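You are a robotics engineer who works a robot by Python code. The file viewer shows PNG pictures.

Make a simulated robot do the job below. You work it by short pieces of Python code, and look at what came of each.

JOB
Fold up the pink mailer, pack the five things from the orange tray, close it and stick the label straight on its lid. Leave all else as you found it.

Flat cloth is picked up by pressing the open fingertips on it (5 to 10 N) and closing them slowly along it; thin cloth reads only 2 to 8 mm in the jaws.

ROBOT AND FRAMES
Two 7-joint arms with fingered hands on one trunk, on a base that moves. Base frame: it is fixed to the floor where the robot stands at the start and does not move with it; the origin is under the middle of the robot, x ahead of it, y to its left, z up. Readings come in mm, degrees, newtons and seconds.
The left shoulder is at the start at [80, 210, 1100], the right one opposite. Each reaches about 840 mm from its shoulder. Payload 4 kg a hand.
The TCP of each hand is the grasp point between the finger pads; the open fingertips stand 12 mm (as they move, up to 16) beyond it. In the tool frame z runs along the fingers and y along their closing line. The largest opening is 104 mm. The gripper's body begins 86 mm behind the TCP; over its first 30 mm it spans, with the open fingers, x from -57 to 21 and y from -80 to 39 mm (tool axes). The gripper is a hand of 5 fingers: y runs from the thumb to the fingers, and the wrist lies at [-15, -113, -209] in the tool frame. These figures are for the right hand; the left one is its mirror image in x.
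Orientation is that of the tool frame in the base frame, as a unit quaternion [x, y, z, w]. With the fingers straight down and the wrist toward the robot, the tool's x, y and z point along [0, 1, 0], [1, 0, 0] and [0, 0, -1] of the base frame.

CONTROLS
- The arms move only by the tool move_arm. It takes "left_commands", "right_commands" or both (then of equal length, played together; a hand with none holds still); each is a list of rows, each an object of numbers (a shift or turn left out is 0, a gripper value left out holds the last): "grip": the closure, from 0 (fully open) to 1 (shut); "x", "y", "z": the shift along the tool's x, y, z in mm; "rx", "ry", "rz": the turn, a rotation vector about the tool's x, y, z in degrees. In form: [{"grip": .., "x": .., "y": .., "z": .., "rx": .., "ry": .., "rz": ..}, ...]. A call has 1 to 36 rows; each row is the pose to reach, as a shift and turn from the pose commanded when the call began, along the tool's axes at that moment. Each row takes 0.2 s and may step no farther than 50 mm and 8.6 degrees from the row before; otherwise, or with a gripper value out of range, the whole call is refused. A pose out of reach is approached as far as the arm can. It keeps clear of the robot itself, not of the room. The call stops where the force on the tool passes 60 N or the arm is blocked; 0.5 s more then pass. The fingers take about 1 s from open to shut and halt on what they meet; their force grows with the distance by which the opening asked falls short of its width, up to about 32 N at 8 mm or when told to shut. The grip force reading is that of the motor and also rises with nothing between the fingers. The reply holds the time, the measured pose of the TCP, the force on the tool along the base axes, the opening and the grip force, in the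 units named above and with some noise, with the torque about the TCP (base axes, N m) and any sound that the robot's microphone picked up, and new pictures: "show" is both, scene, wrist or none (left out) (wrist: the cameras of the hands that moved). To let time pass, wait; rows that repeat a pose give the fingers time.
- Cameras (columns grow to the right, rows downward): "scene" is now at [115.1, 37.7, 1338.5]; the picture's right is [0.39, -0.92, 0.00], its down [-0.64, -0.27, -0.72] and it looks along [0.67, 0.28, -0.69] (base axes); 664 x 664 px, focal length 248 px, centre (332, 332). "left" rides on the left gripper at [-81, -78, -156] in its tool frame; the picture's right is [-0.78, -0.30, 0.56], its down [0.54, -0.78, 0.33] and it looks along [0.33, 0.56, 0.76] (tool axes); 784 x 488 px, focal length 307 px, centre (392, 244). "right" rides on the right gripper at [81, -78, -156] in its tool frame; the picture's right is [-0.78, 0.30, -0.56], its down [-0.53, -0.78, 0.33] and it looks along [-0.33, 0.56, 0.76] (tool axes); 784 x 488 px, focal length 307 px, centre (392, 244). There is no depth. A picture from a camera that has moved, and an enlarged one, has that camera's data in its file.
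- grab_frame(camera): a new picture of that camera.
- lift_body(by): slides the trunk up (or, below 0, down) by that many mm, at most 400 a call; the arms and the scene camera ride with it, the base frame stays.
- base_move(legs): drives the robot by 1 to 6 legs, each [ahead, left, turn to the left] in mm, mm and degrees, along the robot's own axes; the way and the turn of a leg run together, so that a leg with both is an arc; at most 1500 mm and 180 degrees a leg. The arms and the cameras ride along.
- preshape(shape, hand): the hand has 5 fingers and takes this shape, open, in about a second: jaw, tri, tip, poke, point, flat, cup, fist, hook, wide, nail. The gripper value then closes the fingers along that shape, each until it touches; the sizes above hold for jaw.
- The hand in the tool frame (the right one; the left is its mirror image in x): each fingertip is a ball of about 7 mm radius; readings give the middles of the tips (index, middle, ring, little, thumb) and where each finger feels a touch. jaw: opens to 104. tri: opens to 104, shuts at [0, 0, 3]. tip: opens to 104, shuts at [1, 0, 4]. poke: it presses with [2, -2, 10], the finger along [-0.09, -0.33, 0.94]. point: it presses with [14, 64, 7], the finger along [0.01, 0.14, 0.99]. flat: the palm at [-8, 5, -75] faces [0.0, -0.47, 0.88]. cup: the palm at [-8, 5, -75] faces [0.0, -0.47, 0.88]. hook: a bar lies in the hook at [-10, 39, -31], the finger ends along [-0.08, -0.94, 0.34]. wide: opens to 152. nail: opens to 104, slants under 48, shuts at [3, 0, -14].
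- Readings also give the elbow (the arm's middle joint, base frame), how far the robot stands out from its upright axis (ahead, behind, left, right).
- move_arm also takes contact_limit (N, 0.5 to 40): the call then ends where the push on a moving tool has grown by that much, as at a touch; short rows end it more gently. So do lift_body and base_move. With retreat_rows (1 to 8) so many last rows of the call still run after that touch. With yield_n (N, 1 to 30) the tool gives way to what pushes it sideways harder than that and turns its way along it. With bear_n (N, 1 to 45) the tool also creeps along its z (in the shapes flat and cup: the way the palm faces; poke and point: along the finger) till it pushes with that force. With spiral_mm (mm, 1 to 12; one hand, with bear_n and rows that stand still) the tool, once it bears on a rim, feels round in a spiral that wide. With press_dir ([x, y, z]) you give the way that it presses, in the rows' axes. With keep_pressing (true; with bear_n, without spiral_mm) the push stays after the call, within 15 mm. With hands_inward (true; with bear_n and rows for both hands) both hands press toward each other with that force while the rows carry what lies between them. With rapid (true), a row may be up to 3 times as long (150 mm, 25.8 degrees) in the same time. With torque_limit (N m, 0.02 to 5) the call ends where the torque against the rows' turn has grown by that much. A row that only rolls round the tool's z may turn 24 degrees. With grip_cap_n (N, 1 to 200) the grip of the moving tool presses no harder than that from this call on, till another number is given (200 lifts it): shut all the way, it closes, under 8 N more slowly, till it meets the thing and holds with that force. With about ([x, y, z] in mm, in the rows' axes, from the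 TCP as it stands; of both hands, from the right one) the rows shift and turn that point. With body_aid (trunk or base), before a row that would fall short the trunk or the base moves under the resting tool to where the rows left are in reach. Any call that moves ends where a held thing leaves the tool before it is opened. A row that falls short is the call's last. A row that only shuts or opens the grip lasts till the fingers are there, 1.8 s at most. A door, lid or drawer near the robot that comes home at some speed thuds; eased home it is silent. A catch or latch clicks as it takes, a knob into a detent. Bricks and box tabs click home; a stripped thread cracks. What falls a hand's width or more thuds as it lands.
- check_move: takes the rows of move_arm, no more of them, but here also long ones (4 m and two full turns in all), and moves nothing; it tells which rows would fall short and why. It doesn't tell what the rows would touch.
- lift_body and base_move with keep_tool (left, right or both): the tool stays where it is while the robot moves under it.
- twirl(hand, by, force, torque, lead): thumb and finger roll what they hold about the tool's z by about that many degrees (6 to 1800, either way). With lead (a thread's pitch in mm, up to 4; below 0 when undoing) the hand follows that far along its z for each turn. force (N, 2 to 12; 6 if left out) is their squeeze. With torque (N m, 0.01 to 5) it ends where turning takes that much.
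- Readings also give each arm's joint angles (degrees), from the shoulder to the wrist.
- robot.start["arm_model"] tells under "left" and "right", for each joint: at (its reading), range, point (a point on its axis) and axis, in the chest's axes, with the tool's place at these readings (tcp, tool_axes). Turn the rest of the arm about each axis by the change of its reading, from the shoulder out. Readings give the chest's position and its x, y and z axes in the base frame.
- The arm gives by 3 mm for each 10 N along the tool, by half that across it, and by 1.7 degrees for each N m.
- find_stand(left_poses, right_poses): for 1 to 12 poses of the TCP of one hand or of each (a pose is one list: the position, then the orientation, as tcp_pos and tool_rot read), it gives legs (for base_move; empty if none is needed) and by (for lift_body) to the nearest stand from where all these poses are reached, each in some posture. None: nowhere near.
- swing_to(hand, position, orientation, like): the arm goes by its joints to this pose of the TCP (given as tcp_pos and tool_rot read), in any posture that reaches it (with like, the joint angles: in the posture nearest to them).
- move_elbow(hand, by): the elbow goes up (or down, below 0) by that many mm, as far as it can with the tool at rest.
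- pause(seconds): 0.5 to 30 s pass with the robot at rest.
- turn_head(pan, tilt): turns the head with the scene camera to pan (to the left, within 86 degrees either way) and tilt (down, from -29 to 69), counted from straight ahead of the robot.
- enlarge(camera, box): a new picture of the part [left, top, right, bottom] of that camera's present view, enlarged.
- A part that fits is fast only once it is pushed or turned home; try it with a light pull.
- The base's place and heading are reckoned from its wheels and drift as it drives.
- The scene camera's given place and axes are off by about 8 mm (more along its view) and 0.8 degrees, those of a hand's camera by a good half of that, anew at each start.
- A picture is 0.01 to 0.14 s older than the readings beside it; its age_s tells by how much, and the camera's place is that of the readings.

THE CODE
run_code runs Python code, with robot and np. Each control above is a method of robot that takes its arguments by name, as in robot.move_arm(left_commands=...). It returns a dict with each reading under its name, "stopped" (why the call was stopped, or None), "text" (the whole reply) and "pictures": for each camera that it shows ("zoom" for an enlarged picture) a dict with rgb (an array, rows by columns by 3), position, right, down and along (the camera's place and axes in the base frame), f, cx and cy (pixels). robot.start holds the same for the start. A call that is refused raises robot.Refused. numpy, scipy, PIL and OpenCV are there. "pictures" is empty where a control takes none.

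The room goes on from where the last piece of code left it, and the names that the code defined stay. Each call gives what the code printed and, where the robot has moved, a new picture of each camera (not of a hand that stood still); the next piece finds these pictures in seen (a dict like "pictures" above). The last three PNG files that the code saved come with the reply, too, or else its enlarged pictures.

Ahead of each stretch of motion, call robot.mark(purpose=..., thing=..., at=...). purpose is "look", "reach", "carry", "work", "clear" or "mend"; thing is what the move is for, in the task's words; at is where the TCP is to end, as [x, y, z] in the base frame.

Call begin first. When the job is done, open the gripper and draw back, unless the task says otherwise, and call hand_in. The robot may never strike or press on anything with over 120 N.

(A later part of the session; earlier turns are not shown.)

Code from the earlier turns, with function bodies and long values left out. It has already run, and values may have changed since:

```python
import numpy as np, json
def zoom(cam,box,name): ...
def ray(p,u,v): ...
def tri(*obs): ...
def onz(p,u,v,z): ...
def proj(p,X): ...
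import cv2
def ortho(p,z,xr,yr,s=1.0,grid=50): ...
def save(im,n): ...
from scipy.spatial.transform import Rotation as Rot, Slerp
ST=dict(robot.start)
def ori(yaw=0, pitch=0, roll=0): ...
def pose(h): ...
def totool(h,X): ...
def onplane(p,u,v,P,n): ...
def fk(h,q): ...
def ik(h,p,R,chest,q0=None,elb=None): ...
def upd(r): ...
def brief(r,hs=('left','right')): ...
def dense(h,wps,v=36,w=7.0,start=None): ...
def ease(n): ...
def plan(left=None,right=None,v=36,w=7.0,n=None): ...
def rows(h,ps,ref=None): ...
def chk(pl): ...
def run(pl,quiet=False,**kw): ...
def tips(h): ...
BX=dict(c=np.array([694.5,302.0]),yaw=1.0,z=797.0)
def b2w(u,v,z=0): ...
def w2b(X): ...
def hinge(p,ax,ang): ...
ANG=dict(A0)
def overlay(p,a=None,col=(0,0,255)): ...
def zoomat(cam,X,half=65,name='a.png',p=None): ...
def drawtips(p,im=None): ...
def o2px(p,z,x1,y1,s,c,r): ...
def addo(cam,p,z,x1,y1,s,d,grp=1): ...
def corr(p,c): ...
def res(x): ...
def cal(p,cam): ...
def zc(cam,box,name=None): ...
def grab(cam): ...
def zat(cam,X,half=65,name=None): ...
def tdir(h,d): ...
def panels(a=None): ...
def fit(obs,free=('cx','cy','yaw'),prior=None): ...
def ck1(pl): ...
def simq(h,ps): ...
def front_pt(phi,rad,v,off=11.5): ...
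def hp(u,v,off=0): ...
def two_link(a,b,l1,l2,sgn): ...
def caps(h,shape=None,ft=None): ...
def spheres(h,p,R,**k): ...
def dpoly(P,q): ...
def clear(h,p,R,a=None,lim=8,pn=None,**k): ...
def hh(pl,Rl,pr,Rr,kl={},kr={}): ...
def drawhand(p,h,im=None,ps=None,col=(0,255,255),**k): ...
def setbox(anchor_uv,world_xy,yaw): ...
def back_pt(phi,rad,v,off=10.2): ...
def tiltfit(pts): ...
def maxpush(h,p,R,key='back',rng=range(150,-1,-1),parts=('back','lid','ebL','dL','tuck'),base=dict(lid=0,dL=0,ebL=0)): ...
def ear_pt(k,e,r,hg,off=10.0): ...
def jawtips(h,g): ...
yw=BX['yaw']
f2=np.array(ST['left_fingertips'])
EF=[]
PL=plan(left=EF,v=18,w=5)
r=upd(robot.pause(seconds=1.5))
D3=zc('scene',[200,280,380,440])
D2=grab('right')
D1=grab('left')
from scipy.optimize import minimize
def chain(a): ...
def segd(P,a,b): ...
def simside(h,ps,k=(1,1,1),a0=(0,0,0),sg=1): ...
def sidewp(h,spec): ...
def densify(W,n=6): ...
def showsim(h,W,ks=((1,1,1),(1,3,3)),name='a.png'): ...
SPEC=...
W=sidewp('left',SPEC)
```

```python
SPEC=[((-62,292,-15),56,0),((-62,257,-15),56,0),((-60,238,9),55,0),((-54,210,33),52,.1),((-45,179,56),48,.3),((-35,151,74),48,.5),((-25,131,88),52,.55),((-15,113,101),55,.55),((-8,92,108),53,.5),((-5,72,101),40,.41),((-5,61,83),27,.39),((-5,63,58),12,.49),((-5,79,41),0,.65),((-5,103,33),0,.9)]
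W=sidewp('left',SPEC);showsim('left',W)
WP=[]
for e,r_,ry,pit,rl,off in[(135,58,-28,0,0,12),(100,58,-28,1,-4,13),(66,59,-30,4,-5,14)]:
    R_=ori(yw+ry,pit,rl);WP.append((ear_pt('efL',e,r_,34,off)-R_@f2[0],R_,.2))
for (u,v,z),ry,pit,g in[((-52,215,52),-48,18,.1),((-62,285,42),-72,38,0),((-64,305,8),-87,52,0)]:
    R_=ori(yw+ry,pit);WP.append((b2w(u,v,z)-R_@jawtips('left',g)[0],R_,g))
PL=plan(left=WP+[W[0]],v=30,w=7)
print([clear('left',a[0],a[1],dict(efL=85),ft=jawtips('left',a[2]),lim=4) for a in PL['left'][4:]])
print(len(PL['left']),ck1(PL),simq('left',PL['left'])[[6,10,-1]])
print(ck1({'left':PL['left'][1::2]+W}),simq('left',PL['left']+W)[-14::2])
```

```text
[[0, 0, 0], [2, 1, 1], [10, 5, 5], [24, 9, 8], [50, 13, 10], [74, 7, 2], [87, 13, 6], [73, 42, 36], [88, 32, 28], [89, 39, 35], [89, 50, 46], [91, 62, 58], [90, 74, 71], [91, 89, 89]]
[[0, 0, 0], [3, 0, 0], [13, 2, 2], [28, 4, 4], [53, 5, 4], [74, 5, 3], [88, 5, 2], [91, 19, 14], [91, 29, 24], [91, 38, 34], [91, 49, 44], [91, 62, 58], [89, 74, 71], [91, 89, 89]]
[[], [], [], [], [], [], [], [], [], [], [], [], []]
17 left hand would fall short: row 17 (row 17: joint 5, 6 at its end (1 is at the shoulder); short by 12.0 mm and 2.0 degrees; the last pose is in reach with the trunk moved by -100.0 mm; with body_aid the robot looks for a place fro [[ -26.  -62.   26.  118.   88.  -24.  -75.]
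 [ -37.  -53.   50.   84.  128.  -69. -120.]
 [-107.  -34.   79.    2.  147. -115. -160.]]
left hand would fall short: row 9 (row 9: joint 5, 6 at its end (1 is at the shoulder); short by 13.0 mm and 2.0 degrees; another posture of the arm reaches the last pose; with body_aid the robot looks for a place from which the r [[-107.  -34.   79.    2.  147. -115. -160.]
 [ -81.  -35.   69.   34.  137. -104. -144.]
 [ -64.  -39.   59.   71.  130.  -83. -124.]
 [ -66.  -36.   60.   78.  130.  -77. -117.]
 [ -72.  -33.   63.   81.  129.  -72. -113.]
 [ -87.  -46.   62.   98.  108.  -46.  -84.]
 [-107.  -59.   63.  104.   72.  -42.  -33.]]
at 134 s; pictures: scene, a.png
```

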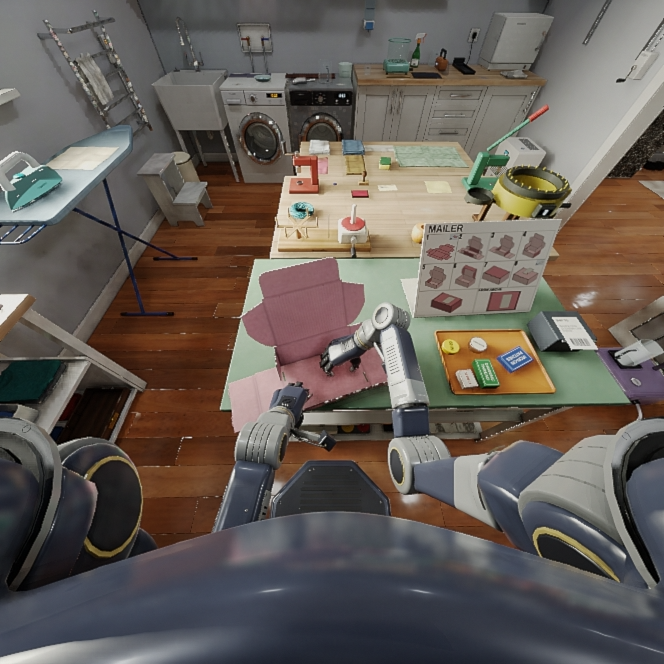

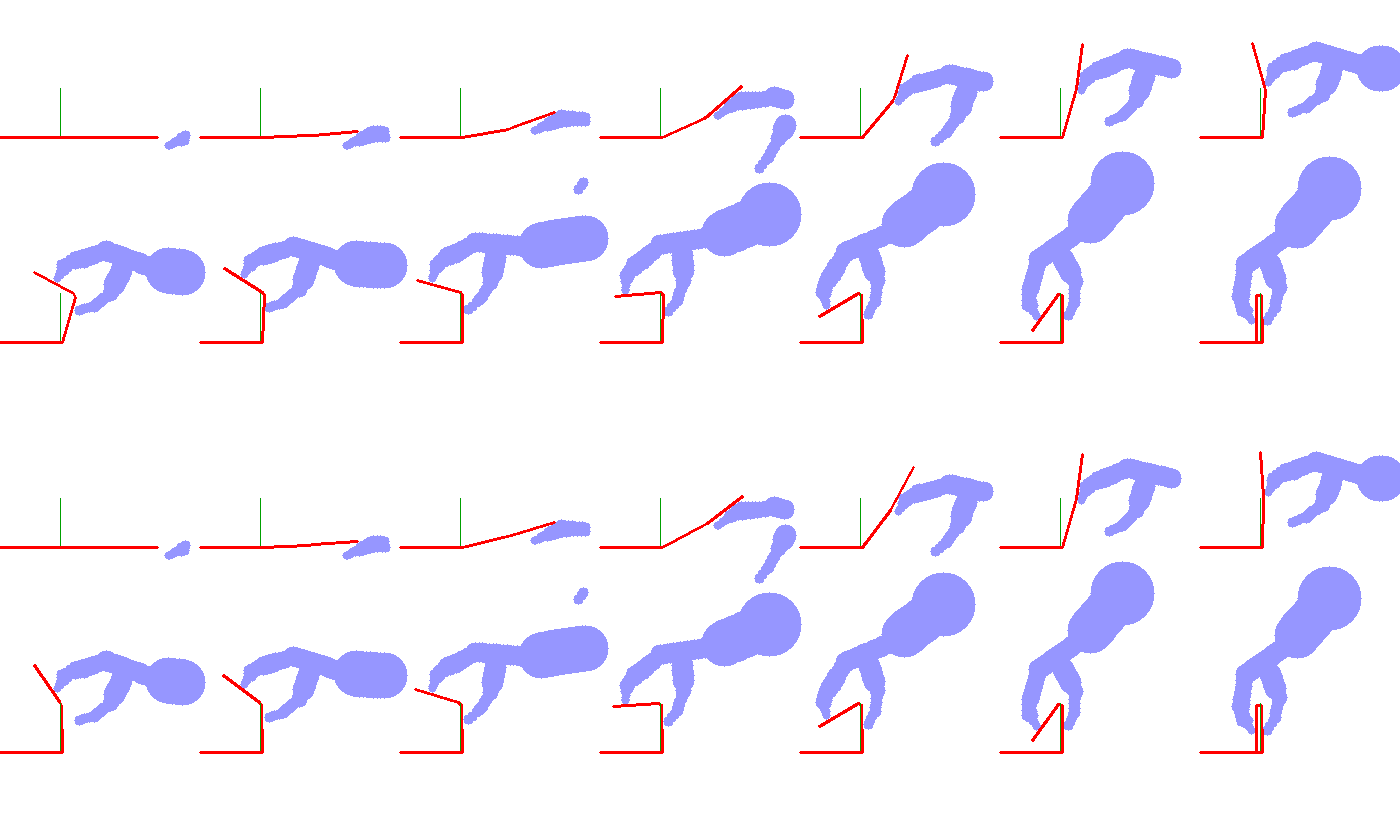

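```python
def sidewp(h,spec):
    sg=1 if h=='left' else -1;W=[]
    for sp in spec:
        (u,v,z),pit,g=sp[:3];ry=sp[3] if len(sp)>3 else 90
        R_=ori(BX['yaw']-sg*ry,pit);t=jawtips(h,g);ref=np.array([0,t[:2,1].mean(),4.4]);W.append((b2w(u,sg*v,z)-R_@ref,R_,g))
    return W
SPEC=[((-64,288,-15),54,0,72),((-59,254,-15),54,0,72),((-57,236,9),53,0,74),((-52,209,33),51,.1,78),((-45,179,56),48,.3,83),((-35,151,74),48,.5,88),((-25,131,88),52,.55),((-15,113,101),55,.55),((-8,92,108),53,.5),((-5,72,101),40,.41),((-5,61,83),27,.39),((-5,63,58),12,.49),((-5,79,41),0,.65),((-5,103,33),0,.9)]
W=sidewp('left',SPEC)
WP=WP[:3]
for (u,v,z),ry,pit,g in[((-52,215,52),-45,18,.1),((-64,282,40),-62,38,0),((-68,300,6),-71,51,0)]:
    R_=ori(yw+ry,pit);WP.append((b2w(u,v,z)-R_@jawtips('left',g)[0],R_,g))
PL=plan(left=WP+[W[0]],v=30,w=7)
print([clear('left',a[0],a[1],dict(efL=85),ft=jawtips('left',a[2]),lim=4) for a in PL['left'][4:]],[clear('left',a[0],a[1],pn={},ft=jawtips('left',a[2]),lim=8) for a in densify(W[:7],2)])
print(len(PL['left']),ck1(PL),simq('left',PL['left'])[[6,10,-1]])
print(ck1({'left':PL['left']+W[1:]}))
```

```text
[[], [], [], [], [], [], [], [], [], [], []] [[], [('iL', 't0', 3), ('iL', 'f0', 5), ('iL', 't1', 6)], [('iL', 'f0', -7), ('iL', 't0', -4), ('iL', 't2', -2)], [('iL', 't1', -9), ('iL', 't2', -9), ('iL', 't0', -8)], [('iL', 't0', 0), ('iL', 't1', 1), ('iL', 't2', 3)], [], [], [('iL', 'th2', -5), ('iL', 't4', 4), ('iL', 'th1', 8)], [('iL', 't4', -9), ('iL', 'th2', -6)], [('iL', 't4', -2)], [], [], []]
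15 every row is in reach [[ -27.  -64.   25.  117.  100.  -21.  -86.]
 [ -33.  -49.   49.   77.  132.  -74. -127.]
 [ -66.  -34.   66.   29.  139. -103. -149.]]
every row is in reach
at 134 s; pictures: scene
```

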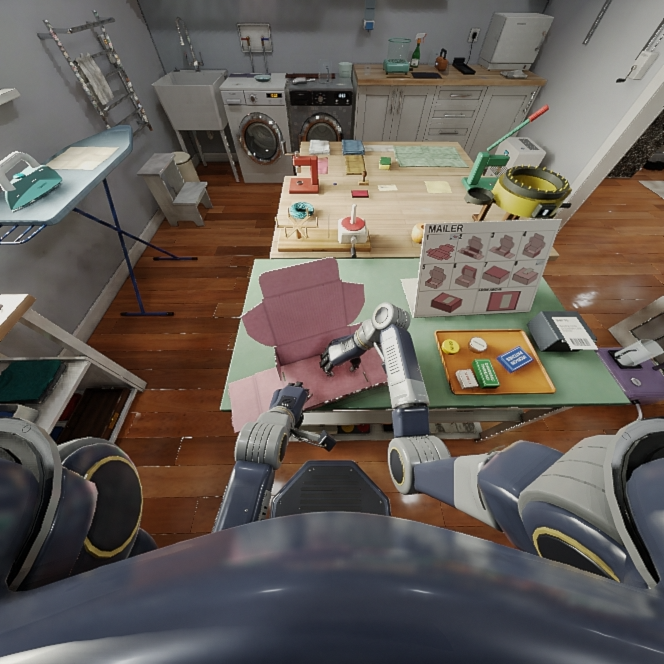

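```python
robot.mark(purpose='reach',thing='pink mailer left side wall',at=W[0][0].round().tolist())
r=run(PL);print([w2b(t) for t in tips('left')],r['left_elbow'])
D3=zc('scene',[190,280,380,460]);D2=grab('right');D1=grab('left')
save(overlay(D3,dict(efL=85)),'c.png');save(overlay(D2,dict(efL=85)),'b.png');save(overlay(D1,dict(efL=85)),'a.png')
```

```text
t 137.9 stopped: None
left [416.7, 633.6, 744.1] [0.844, 0.287, 0.147, 0.428] F [0.0, -0.2, -1.2] gap 97.2 gf 0.0 q [-62.9, -32.1, 70.2, 30.3, 132.7, -103.6, -147.5]
  >> right_touch: [[9.9, 35.3, 11.9], [-7.2, 32.5, 10.8], -, -, [3.3, -37.8, 11.9]]
[array([-72.4, 286.7, -13.6]), array([-55.6, 291. , -14. ]), array([-41. , 298.2, -10.7]), array([-31.3, 320. ,  -1.6]), array([ -87.9,  356.2, -109.1])] [180.9, 681.6, 1015.0]
at 140 s; pictures: scene, left, c.png, b.png, a.png
```

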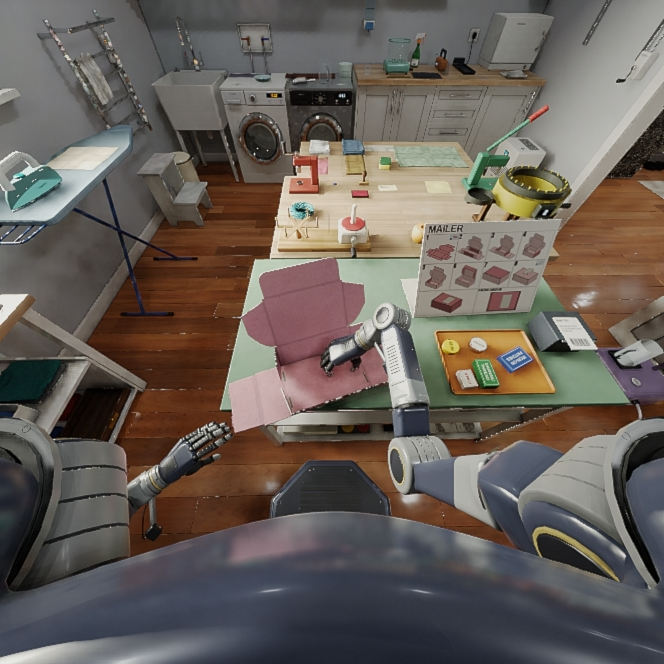

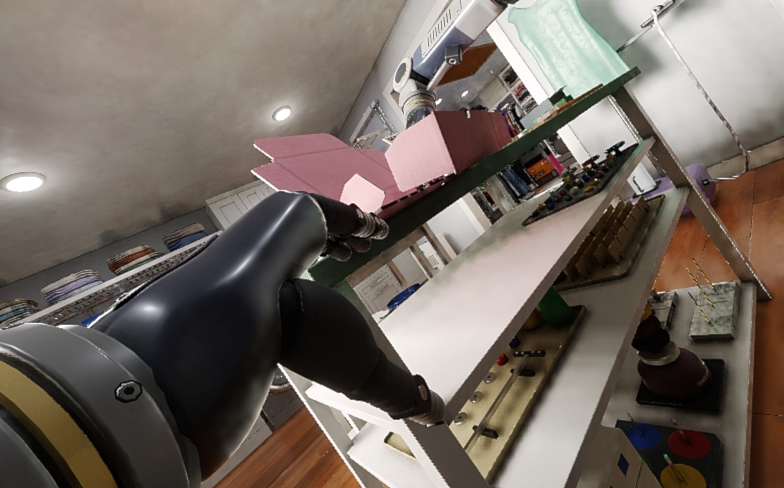

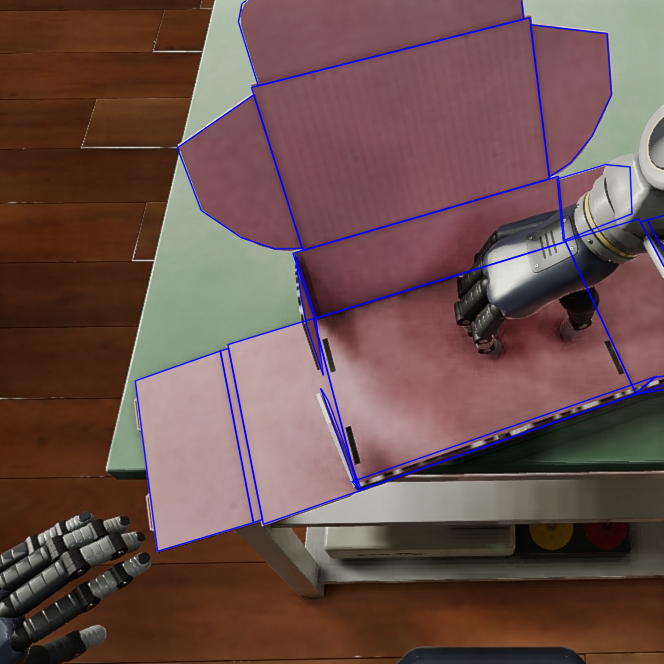

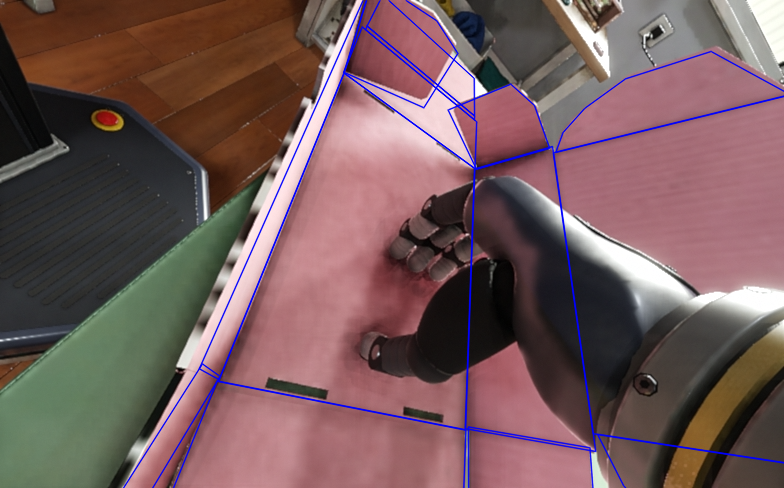

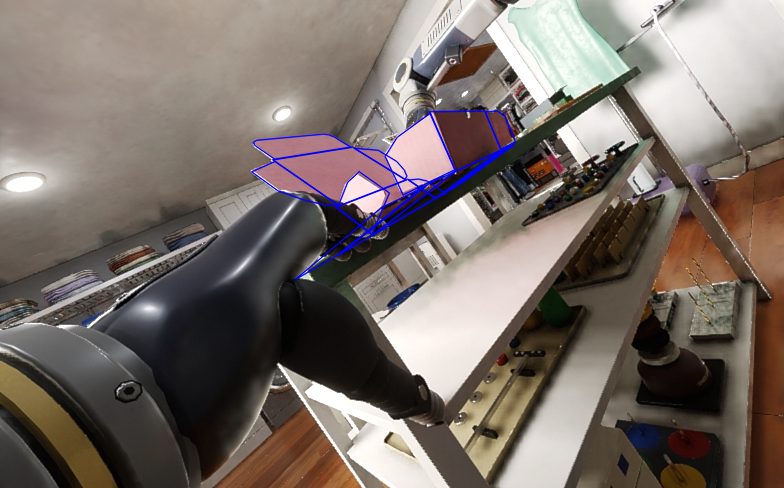

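```python
ANG.update(efL=83,front=75)
SPEC[1]=((-54,260,-14),54,0,72);SPEC[2]=((-52,240,9),53,0,74);SPEC[3]=((-48,209,33),51,.1,78)
W=sidewp('left',SPEC)
print([clear('left',a[0],a[1],pn={'base':panels()['base']},ft=jawtips('left',a[2]),lim=8) for a in densify(W[:5],2)])
PL=plan(left=W[1:9],v=16,w=4);print(len(PL['left']),ck1(PL))
robot.mark(purpose='work',thing='pink mailer left side wall',at=W[8][0].round().tolist())
r=run(PL);print([w2b(t) for t in tips('left')],r['right_force'])
D3=zc('scene',[200,280,380,440]);D2=zc('right',[300,0,620,200]);D1=grab('left')
A_=dict(oL=90,sL=28,iL=25)
save(overlay(D3,A_),'c.png');save(overlay(D2,A_),'b.png');save(overlay(D1,A_),'a.png')
```

```text
[[], [], [], [('table', 't2', 8)], [], [], [], [], []]
19 every row is in reach
t 146.4 stopped: None
left [550.1, 462.3, 890.2] [0.882, 0.15, 0.073, 0.441] F [-0.7, 2.2, -0.2] gap 52.9 gf 0.0 q [-68.5, -29.4, 64.5, 81.1, 123.8, -75.3, -110.6]
  >> left_touch: [[-9.9, 35.2, 12.5], [7.3, 33.4, 11.9], -, -, -]
  >> right_touch: [[9.3, 38.3, 11.9], [-7.2, 33.0, 12.3], -, -, [3.6, -37.5, 11.0]]
[array([-15.3,  94.8, 110.3]), array([  2.3,  94.3, 111.2]), array([ 18.2,  98.3, 112.9]), array([ 34.2, 106.1, 121.5]), array([ -8.1, 136.9,  57.5])] [2.6, -0.4, 25.3]
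at 146 s; pictures: scene, left, c.png, b.png, a.png
```

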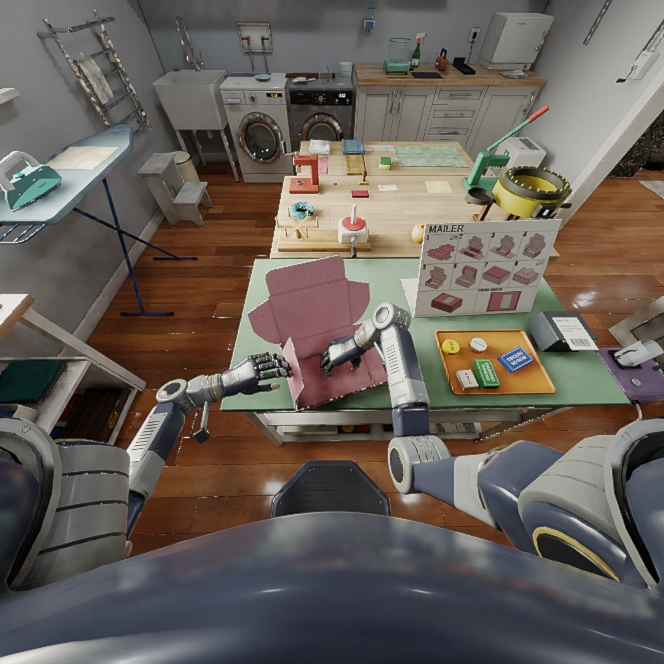

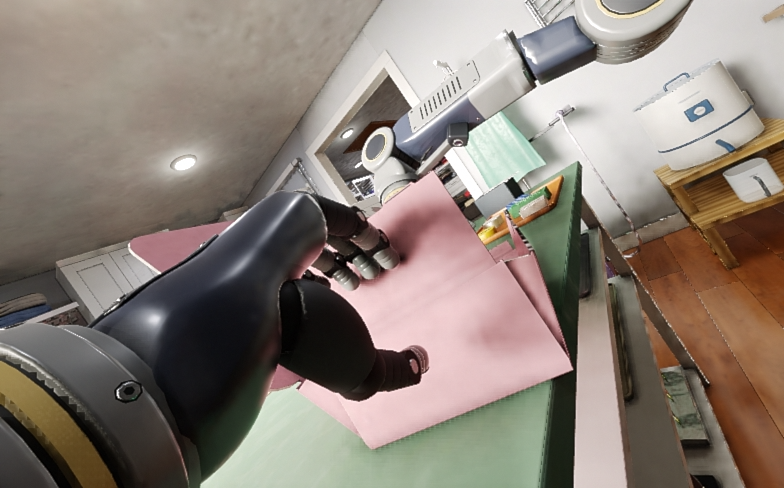

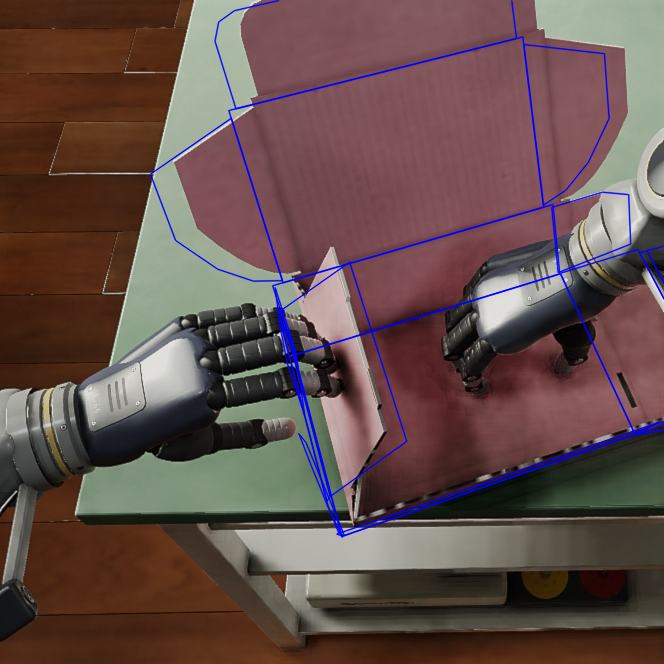

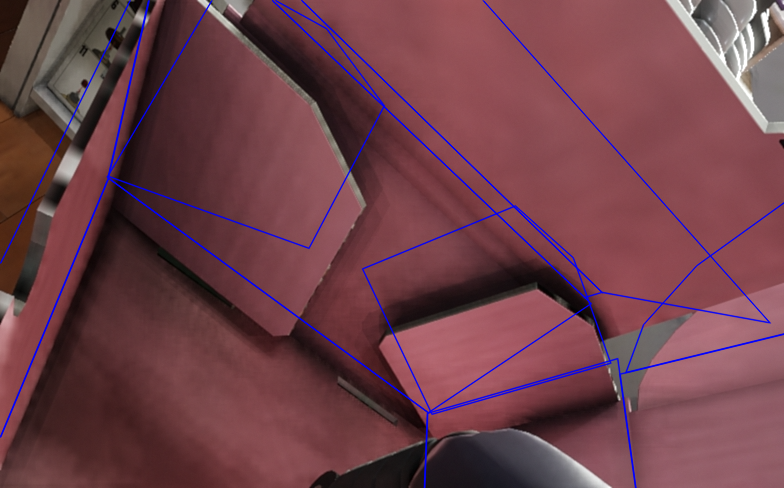

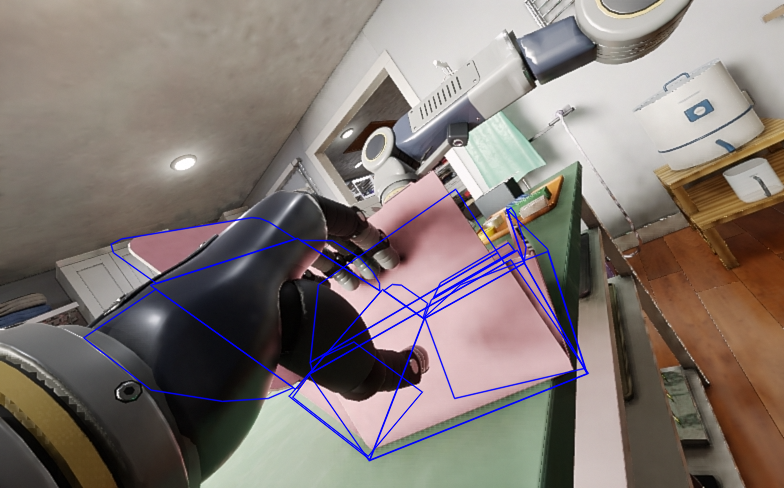

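```python
D1=zc('left',[260,150,640,470],'a.png');D3=zc('scene',[250,315,370,425],'c.png');D2=zc('right',[300,0,620,200],'b.png')
```

```text
at 146 s; pictures: a.png, c.png, b.png
```

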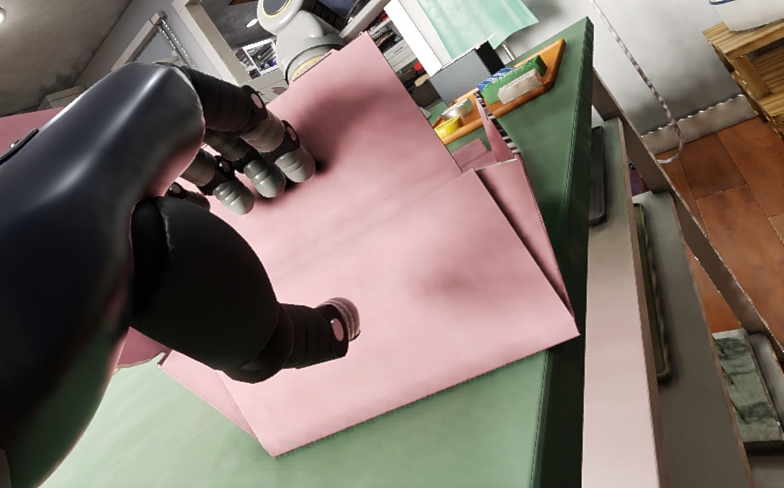

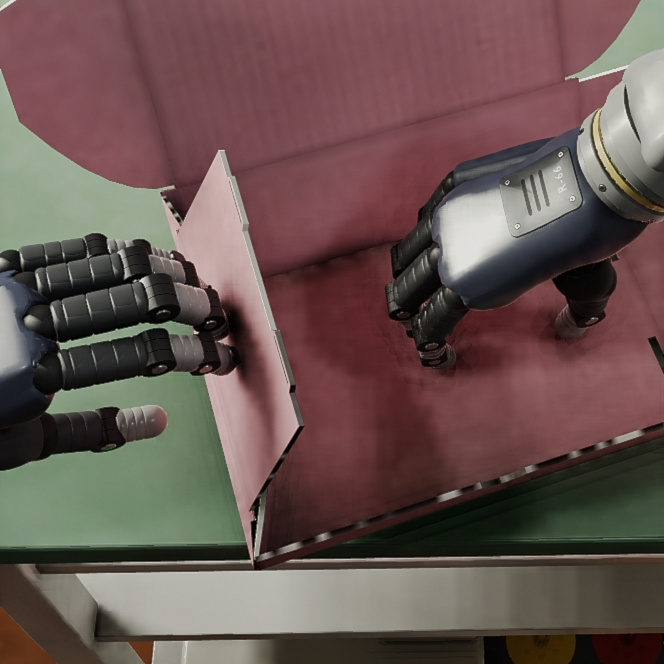

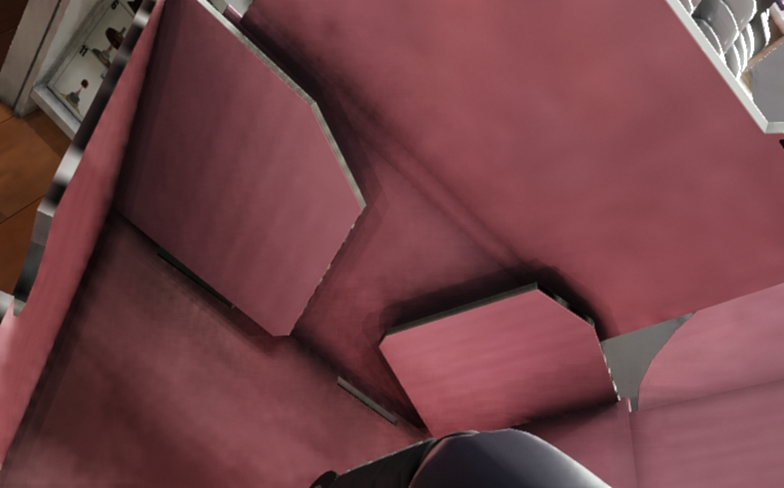

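```python
ANG.update(oL=100,sL=15,iL=15,efL=105,ebL=115)
fit([(D1,'oL',0,579,335),(D1,'oL',1,275,457),(D1,'oL',3,472,168),(D1,'iL',3,365,32),(D1,'front',2,519,154),(D1,'lid',1,160,353),(D3,'iL',2,222,152),(D3,'iL',3,301,427),(D3,'front',2,262,562),(D3,'back',2,164,190),(D3,'back',3,578,80),(D2,'base',3,116,208),(D2,'iL',2,768,131),(D2,'efL',2,359,208),(D2,'efL',3,311,104),(D2,'ebL',2,537,289),(D2,'ebL',3,593,326),(D2,'ebL',1,381,345),(D2,'efL',1,285,338),(D2,'back',2,626,400)],free=('cx','cy','yaw','oL','sL','iL','efL','ebL','front','back','z'))
save(overlay(D3),'c.png');save(overlay(D2),'b.png');save(overlay(D1),'a.png');print([w2b(t) for t in tips('left')],[w2b(t) for t in tips('right')])
```

```text
{'cx': 603.5, 'cy': 342.3, 'yaw': 18.1, 'oL': 90.1, 'sL': -7.7, 'iL': 38.5, 'efL': 112.7, 'ebL': 102.7, 'front': 75.1, 'back': 65.2, 'z': 802.6} res [ 2.4  2.6  0.1  2.   1.8  3.3  0.6  1.5  5.6  2.5  1.1  1.6 38.4  1.6
  0.1  0.4  0.9  3.3  2.4  0.7]
[array([-19.5, 107.2, 111.1]), array([ -2. , 107.2, 112. ]), array([ 13.9, 111.5, 113.7]), array([ 29.7, 119.7, 122.3]), array([-13.4, 149.5,  58.3])] [array([-2.9, -2.8,  8.5]), array([13.8, -9.2,  8.5]), array([ 30.8, -10.7,  12.2]), array([45.6, -9.8, 24.8]), array([ -5.8, -73. ,   8.3])]
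at 146 s; pictures: c.png, b.png, a.png
```

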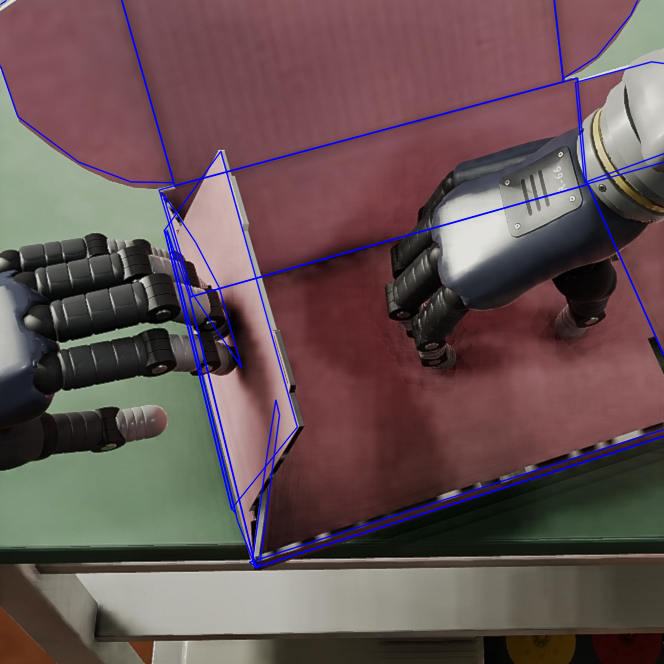

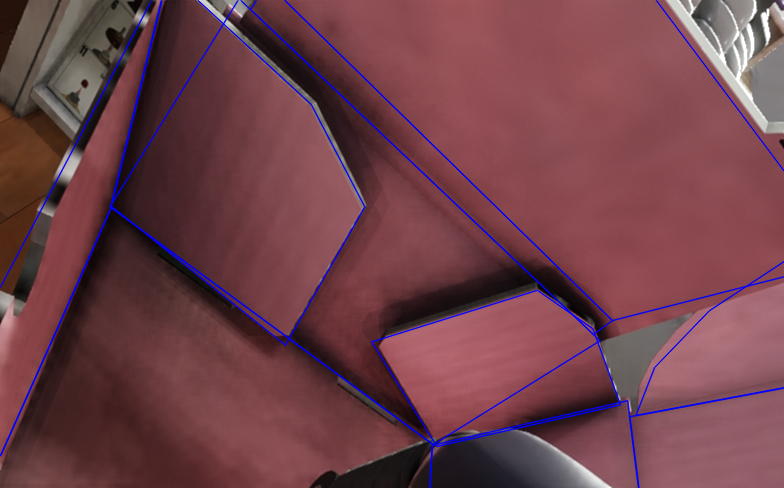

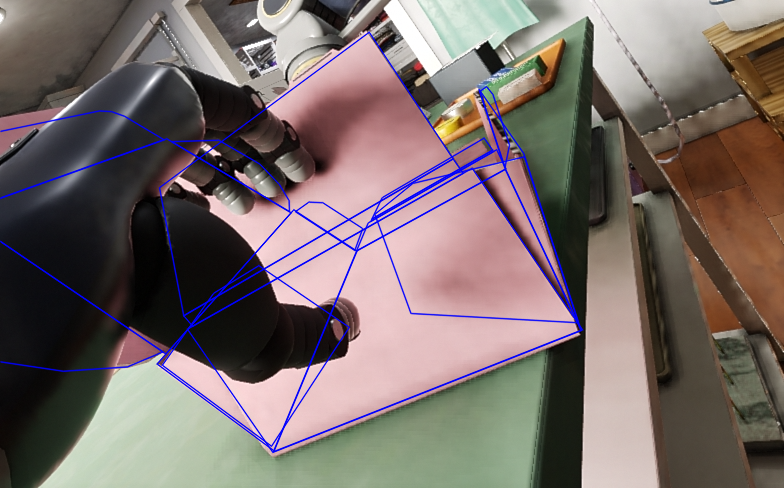

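```python
BX['z']=803.4;ANG.update(oL=100,sL=10,iL=10)
fit([(D1,'oL',0,576,331),(D1,'oL',1,274,452),(D1,'oL',3,474,168),(D3,'oL',3,253,513),(D1,'iL',3,367,32),(D1,'front',2,519,154),(D1,'lid',1,160,353),(D3,'iL',2,222,152),(D3,'iL',3,301,427),(D3,'front',2,262,562),(D3,'back',2,164,190),(D3,'back',3,578,80),(D2,'base',3,116,208),(D2,'efL',2,359,208),(D2,'efL',3,311,104),(D2,'ebL',2,537,289),(D2,'ebL',3,593,326),(D2,'ebL',1,381,345),(D2,'efL',1,285,338),(D2,'back',2,626,400),(D2,'iL',1,603,338)],free=('cx','cy','yaw','oL','sL','iL','efL','ebL','front','back'))
save(overlay(D3),'c.png');save(overlay(D2),'b.png');print([w2b(t) for t in tips('left')]);print({k:[w2b(x).tolist() for x in panels()[k]] for k in('efL','ebL','oL','iL')})
```

```text
{'cx': 603.7, 'cy': 342.3, 'yaw': 17.9, 'oL': 96.8, 'sL': -61.5, 'iL': 82.4, 'efL': 114.5, 'ebL': 102.9, 'front': 74.8, 'back': 65.7} res [1.7 1.5 2.8 1.3 1.4 1.4 2.9 0.6 1.3 6.  2.4 1.2 0.8 1.5 0.3 0.5 0.8 2.9
 2.9 1.7 1.9]
[array([-20. , 107.2, 110.3]), array([ -2.5, 107.2, 111.2]), array([ 13.4, 111.6, 112.9]), array([ 29.2, 119.8, 121.5]), array([-14. , 149.5,  57.5])]
{'efL': [[-78.8, 117.0, 1.9], [-13.6, 86.2, 19.7], [-27.6, 86.2, 71.1], [-53.3, 96.8, 76.9], [-96.9, 117.0, 68.5]], 'ebL': [[79.1, 117.0, 1.8], [13.1, 100.4, 31.6], [35.0, 100.4, 80.2], [62.8, 106.1, 81.1], [107.5, 117.0, 64.7]], 'oL': [[-78.8, 119.0, 0.0], [78.8, 119.0, 0.0], [78.8, 110.1, 74.5], [-78.8, 110.1, 74.5]], 'iL': [[-75.0, 115.8, 78.5], [75.0, 115.8, 78.5], [71.7, 82.5, 142.0], [-71.7, 82.5, 142.0]]}
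at 146 s; pictures: c.png, b.png
```

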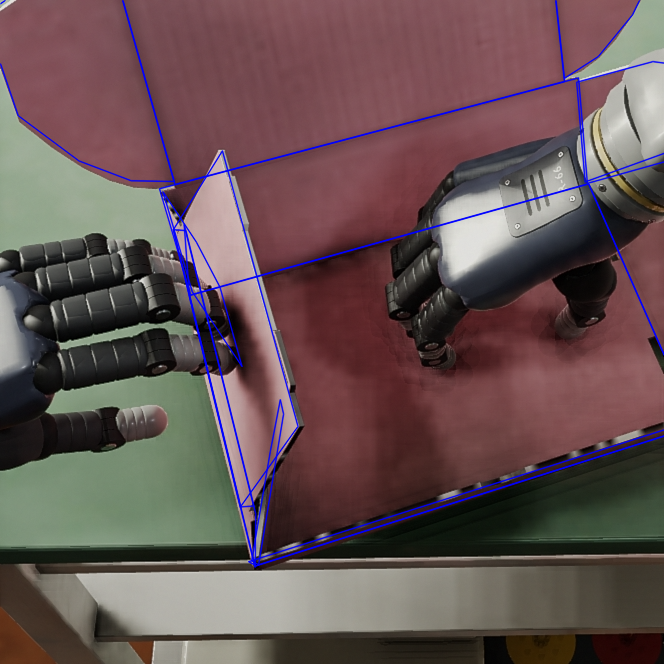

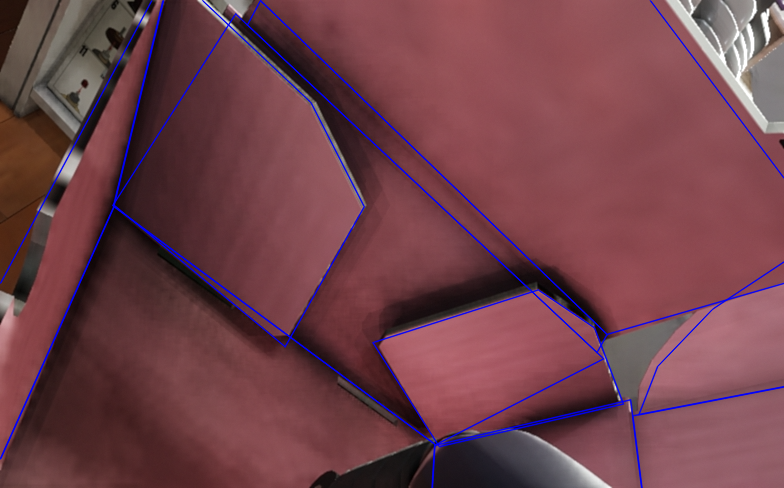

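```python
def simside(h,ps,k=(0.0075,0.17),a0=(0,0,0),sg=1):
    a=np.array(a0,float);out=[];an=np.radians(BX['yaw']);M=np.array([[np.cos(an),np.sin(an),0],[-np.sin(an),np.cos(an),0],[0,0,1]])
    kt,Mx=k;y=Mx/kt
    et=lambda x:0.5*kt*x*x if abs(x)<y else Mx*(abs(x)-y/2)+0.0002*(abs(x)-y)**2
    for p,R,g in ps:
        N,P,Rd=spheres(h,p,R,shape='jaw',ft=jawtips(h,g));Q=(P-b2w(0,0,0))@M.T;m=abs(Q[:,0])<75+Rd*.5;Q2=Q[m][:,1:]*[sg,1];r_=Rd[m]
        def E(x):
            C=chain(x);d=np.min([segd(Q2,C[j],C[j+1]) for j in range(3)],0)-r_-1.5
            return 0.5*0.0015*x[0]**2+0.5*0.011*max(x[0]-88,0)**2+et(x[1])+et(x[2])+3*np.sum(np.minimum(d,0)**2)+5*min(x[0],0)**2
        for _ in range(2): a=minimize(E,a,method='L-BFGS-B',bounds=[(v-4,v+4) for v in a]).x
        out.append((a.copy(),Q2,r_))
    return out
def showsim(h,W,ks=((0.0075,0.19),(0.003,0.12)),name='a.png',a0=(0,0,0)):
    sg=1 if h=='left' else -1;DN=densify(W,10);S_=.85;cw,ch_=200,185;nr=(len(W)+6)//7;im=np.full((ch_*nr*len(ks),cw*7,3),255,np.uint8)
    for row,k in enumerate(ks):
        out=simside(h,DN,k,a0,sg=sg)[::10];print([o[0].round().astype(int).tolist() for o in out])
        for j,(a,Q2,r_) in enumerate(out):
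            f=lambda q:(int(j%7*cw+(q[0]-20)*S_),int((row*nr+j//7)*ch_+(200-q[1])*S_))
            for q,rr in zip(Q2,r_):
                if q[0]<235 and -10<q[1]<190: cv2.circle(im,f(q),int(rr*S_),(150,150,255),-1)
            C=np.r_[[[20,-1.5]],chain(a)]
            for x,y in zip(C,C[1:]): cv2.line(im,f(x),f(y),(255,0,0),2)
            cv2.line(im,f((117,2)),f((117,78)),(0,160,0),1)
    save(im,name)
def gd(dist): return float(np.interp(-dist,[-118,-98,-67,-15],[0,.2,.5,1]))
def ft_spec(u,f,t):
    d=np.array(t,float)-f;return ((u,f[0],f[1]),float(np.degrees(np.arctan2(-d[1],d[0]))),gd(np.linalg.norm(d)))
SP2=[((-13,107,110),53,.5),ft_spec(-11,(93,122),(143,52)),ft_spec(-9,(76,130),(137,44)),ft_spec(-8,(60,128),(133,37)),ft_spec(-8,(48,116),(132,33)),ft_spec(-8,(42,100),(131,30)),ft_spec(-8,(46,82),(131,33)),ft_spec(-8,(55,59),(131,38)),ft_spec(-8,(74,39),(131,36)),ft_spec(-8,(103,30),(131,30))]
print([(s[1].__round__(),round(s[2],2)) for s in SP2])
W=sidewp('left',SP2);showsim('left',W,a0=(98,10,10))
print([hh(w_[0],w_[1],*pose('right'),dict(ft=jawtips('left',w_[2]))) for w_ in W])
```

```text
[(53, 0.5), (54, 0.32), (55, 0.13), (51, 0.01), (45, 0.0), (38, 0.05), (30, 0.2), (15, 0.39), (3, 0.6), (0, 0.88)]
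[[96, 10, 8], [97, 14, 12], [98, 17, 15], [100, 21, 19], [103, 25, 23], [100, 43, 24], [95, 63, 25], [88, 79, 35], [88, 92, 49], [88, 93, 83]]
[[93, 15, 12], [89, 23, 21], [88, 27, 24], [84, 30, 29], [85, 34, 32], [87, 40, 39], [88, 57, 39], [88, 69, 46], [88, 81, 61], [88, 91, 86]]
[('t1', 'palm', 101), ('t1', 'palm', 89), ('t1', 'palm', 75), ('t1', 'palm', 59), ('t1', 'palm', 44), ('t1', 'palm', 35), ('t1', 'f1', 34), ('f2', 'f1', 34), ('f2', 'f1', 38), ('f0', 'f0', 60)]
at 146 s; pictures: a.png
```

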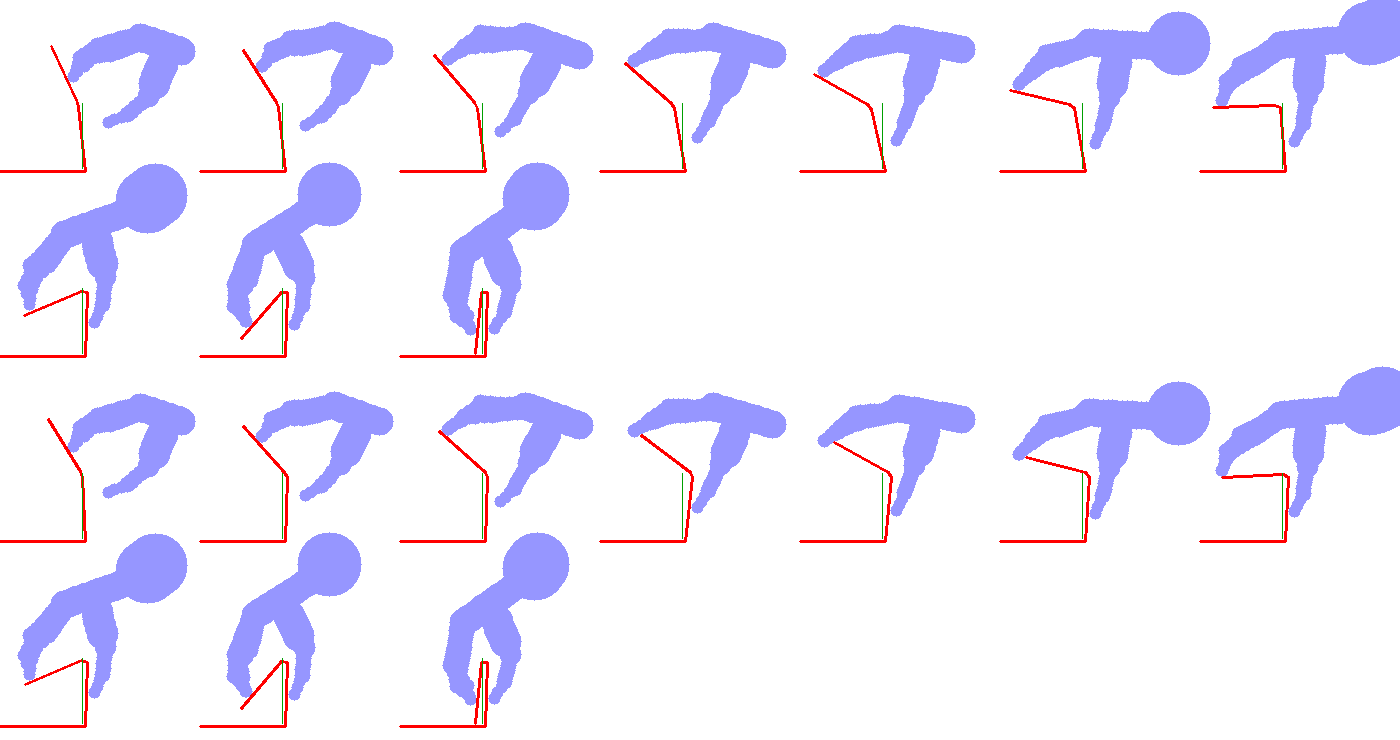

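```python
def fpos(o,b,r,sfr=.5):
    C=chain((o,b*sfr,b*(1-sfr)));d=(C[3]-C[2])/72;n=np.array([d[1],-d[0]]);return C[2]+d*r+n*8.7
seq=[(97,24,48,(146,52)),(97,32,61,(139,48)),(97,46,61,(134,45)),(94,62,60,(132,45)),(91,78,59,(131.5,45))]
SP2=[ft_spec(-9,fpos(o,b,r_),t) for o,b,r_,t in seq];print([(np.round(s[0]).tolist(),round(s[1]),round(s[2],2)) for s in SP2])
W=sidewp('left',SP2)
PL=plan(left=W,v=11,w=3.5);print(len(PL['left']),ck1(PL))
robot.mark(purpose='work',thing='pink mailer left side wall',at=W[-1][0].round().tolist())
r=run(PL);print([w2b(t) for t in tips('left')],r['right_force'])
D3=zc('scene',[250,315,370,425]);D2=zc('right',[300,0,620,200]);D1=zc('left',[260,130,680,470])
A_=dict(oL=91,sL=39,iL=39,efL=95,ebL=95)
save(overlay(D3,A_),'c.png');save(D2['rgb'],'b.png');save(overlay(D1,A_),'a.png')
```

```text
[([-9.0, 92.0, 125.0], 53, 0.27), ([-9.0, 77.0, 132.0], 54, 0.13), ([-9.0, 64.0, 123.0], 48, 0.14), ([-9.0, 60.0, 111.0], 43, 0.2), ([-9.0, 58.0, 99.0], 36, 0.27)]
9 every row is in reach
t 148.8 stopped: None
left [567.2, 433.1, 877.9] [0.938, 0.15, 0.052, 0.309] F [-0.9, 4.5, 3.6] gap 36.0 gf 4.2 q [-79.3, -33.5, 65.5, 92.2, 108.2, -58.8, -93.8]
  >> left_touch: [[-9.1, 22.2, 11.5], -, -, -, [3.3, -10.8, 8.2]]
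  >> right_touch: [[9.6, 33.2, 11.6], [-6.7, 31.3, 12.3], -, -, [3.2, -35.9, 11.1]]
[array([-11.3,  78.3,  84.8]), array([ 4.7, 72.9, 88.2]), array([21.1, 71.4, 92.7]), array([ 35. ,  78.3, 104.5]), array([ -7. , 107.4,  67.1])] [0.7, 0.0, 24.4]
at 149 s; pictures: scene, right, left, c.png, b.png, a.png
```

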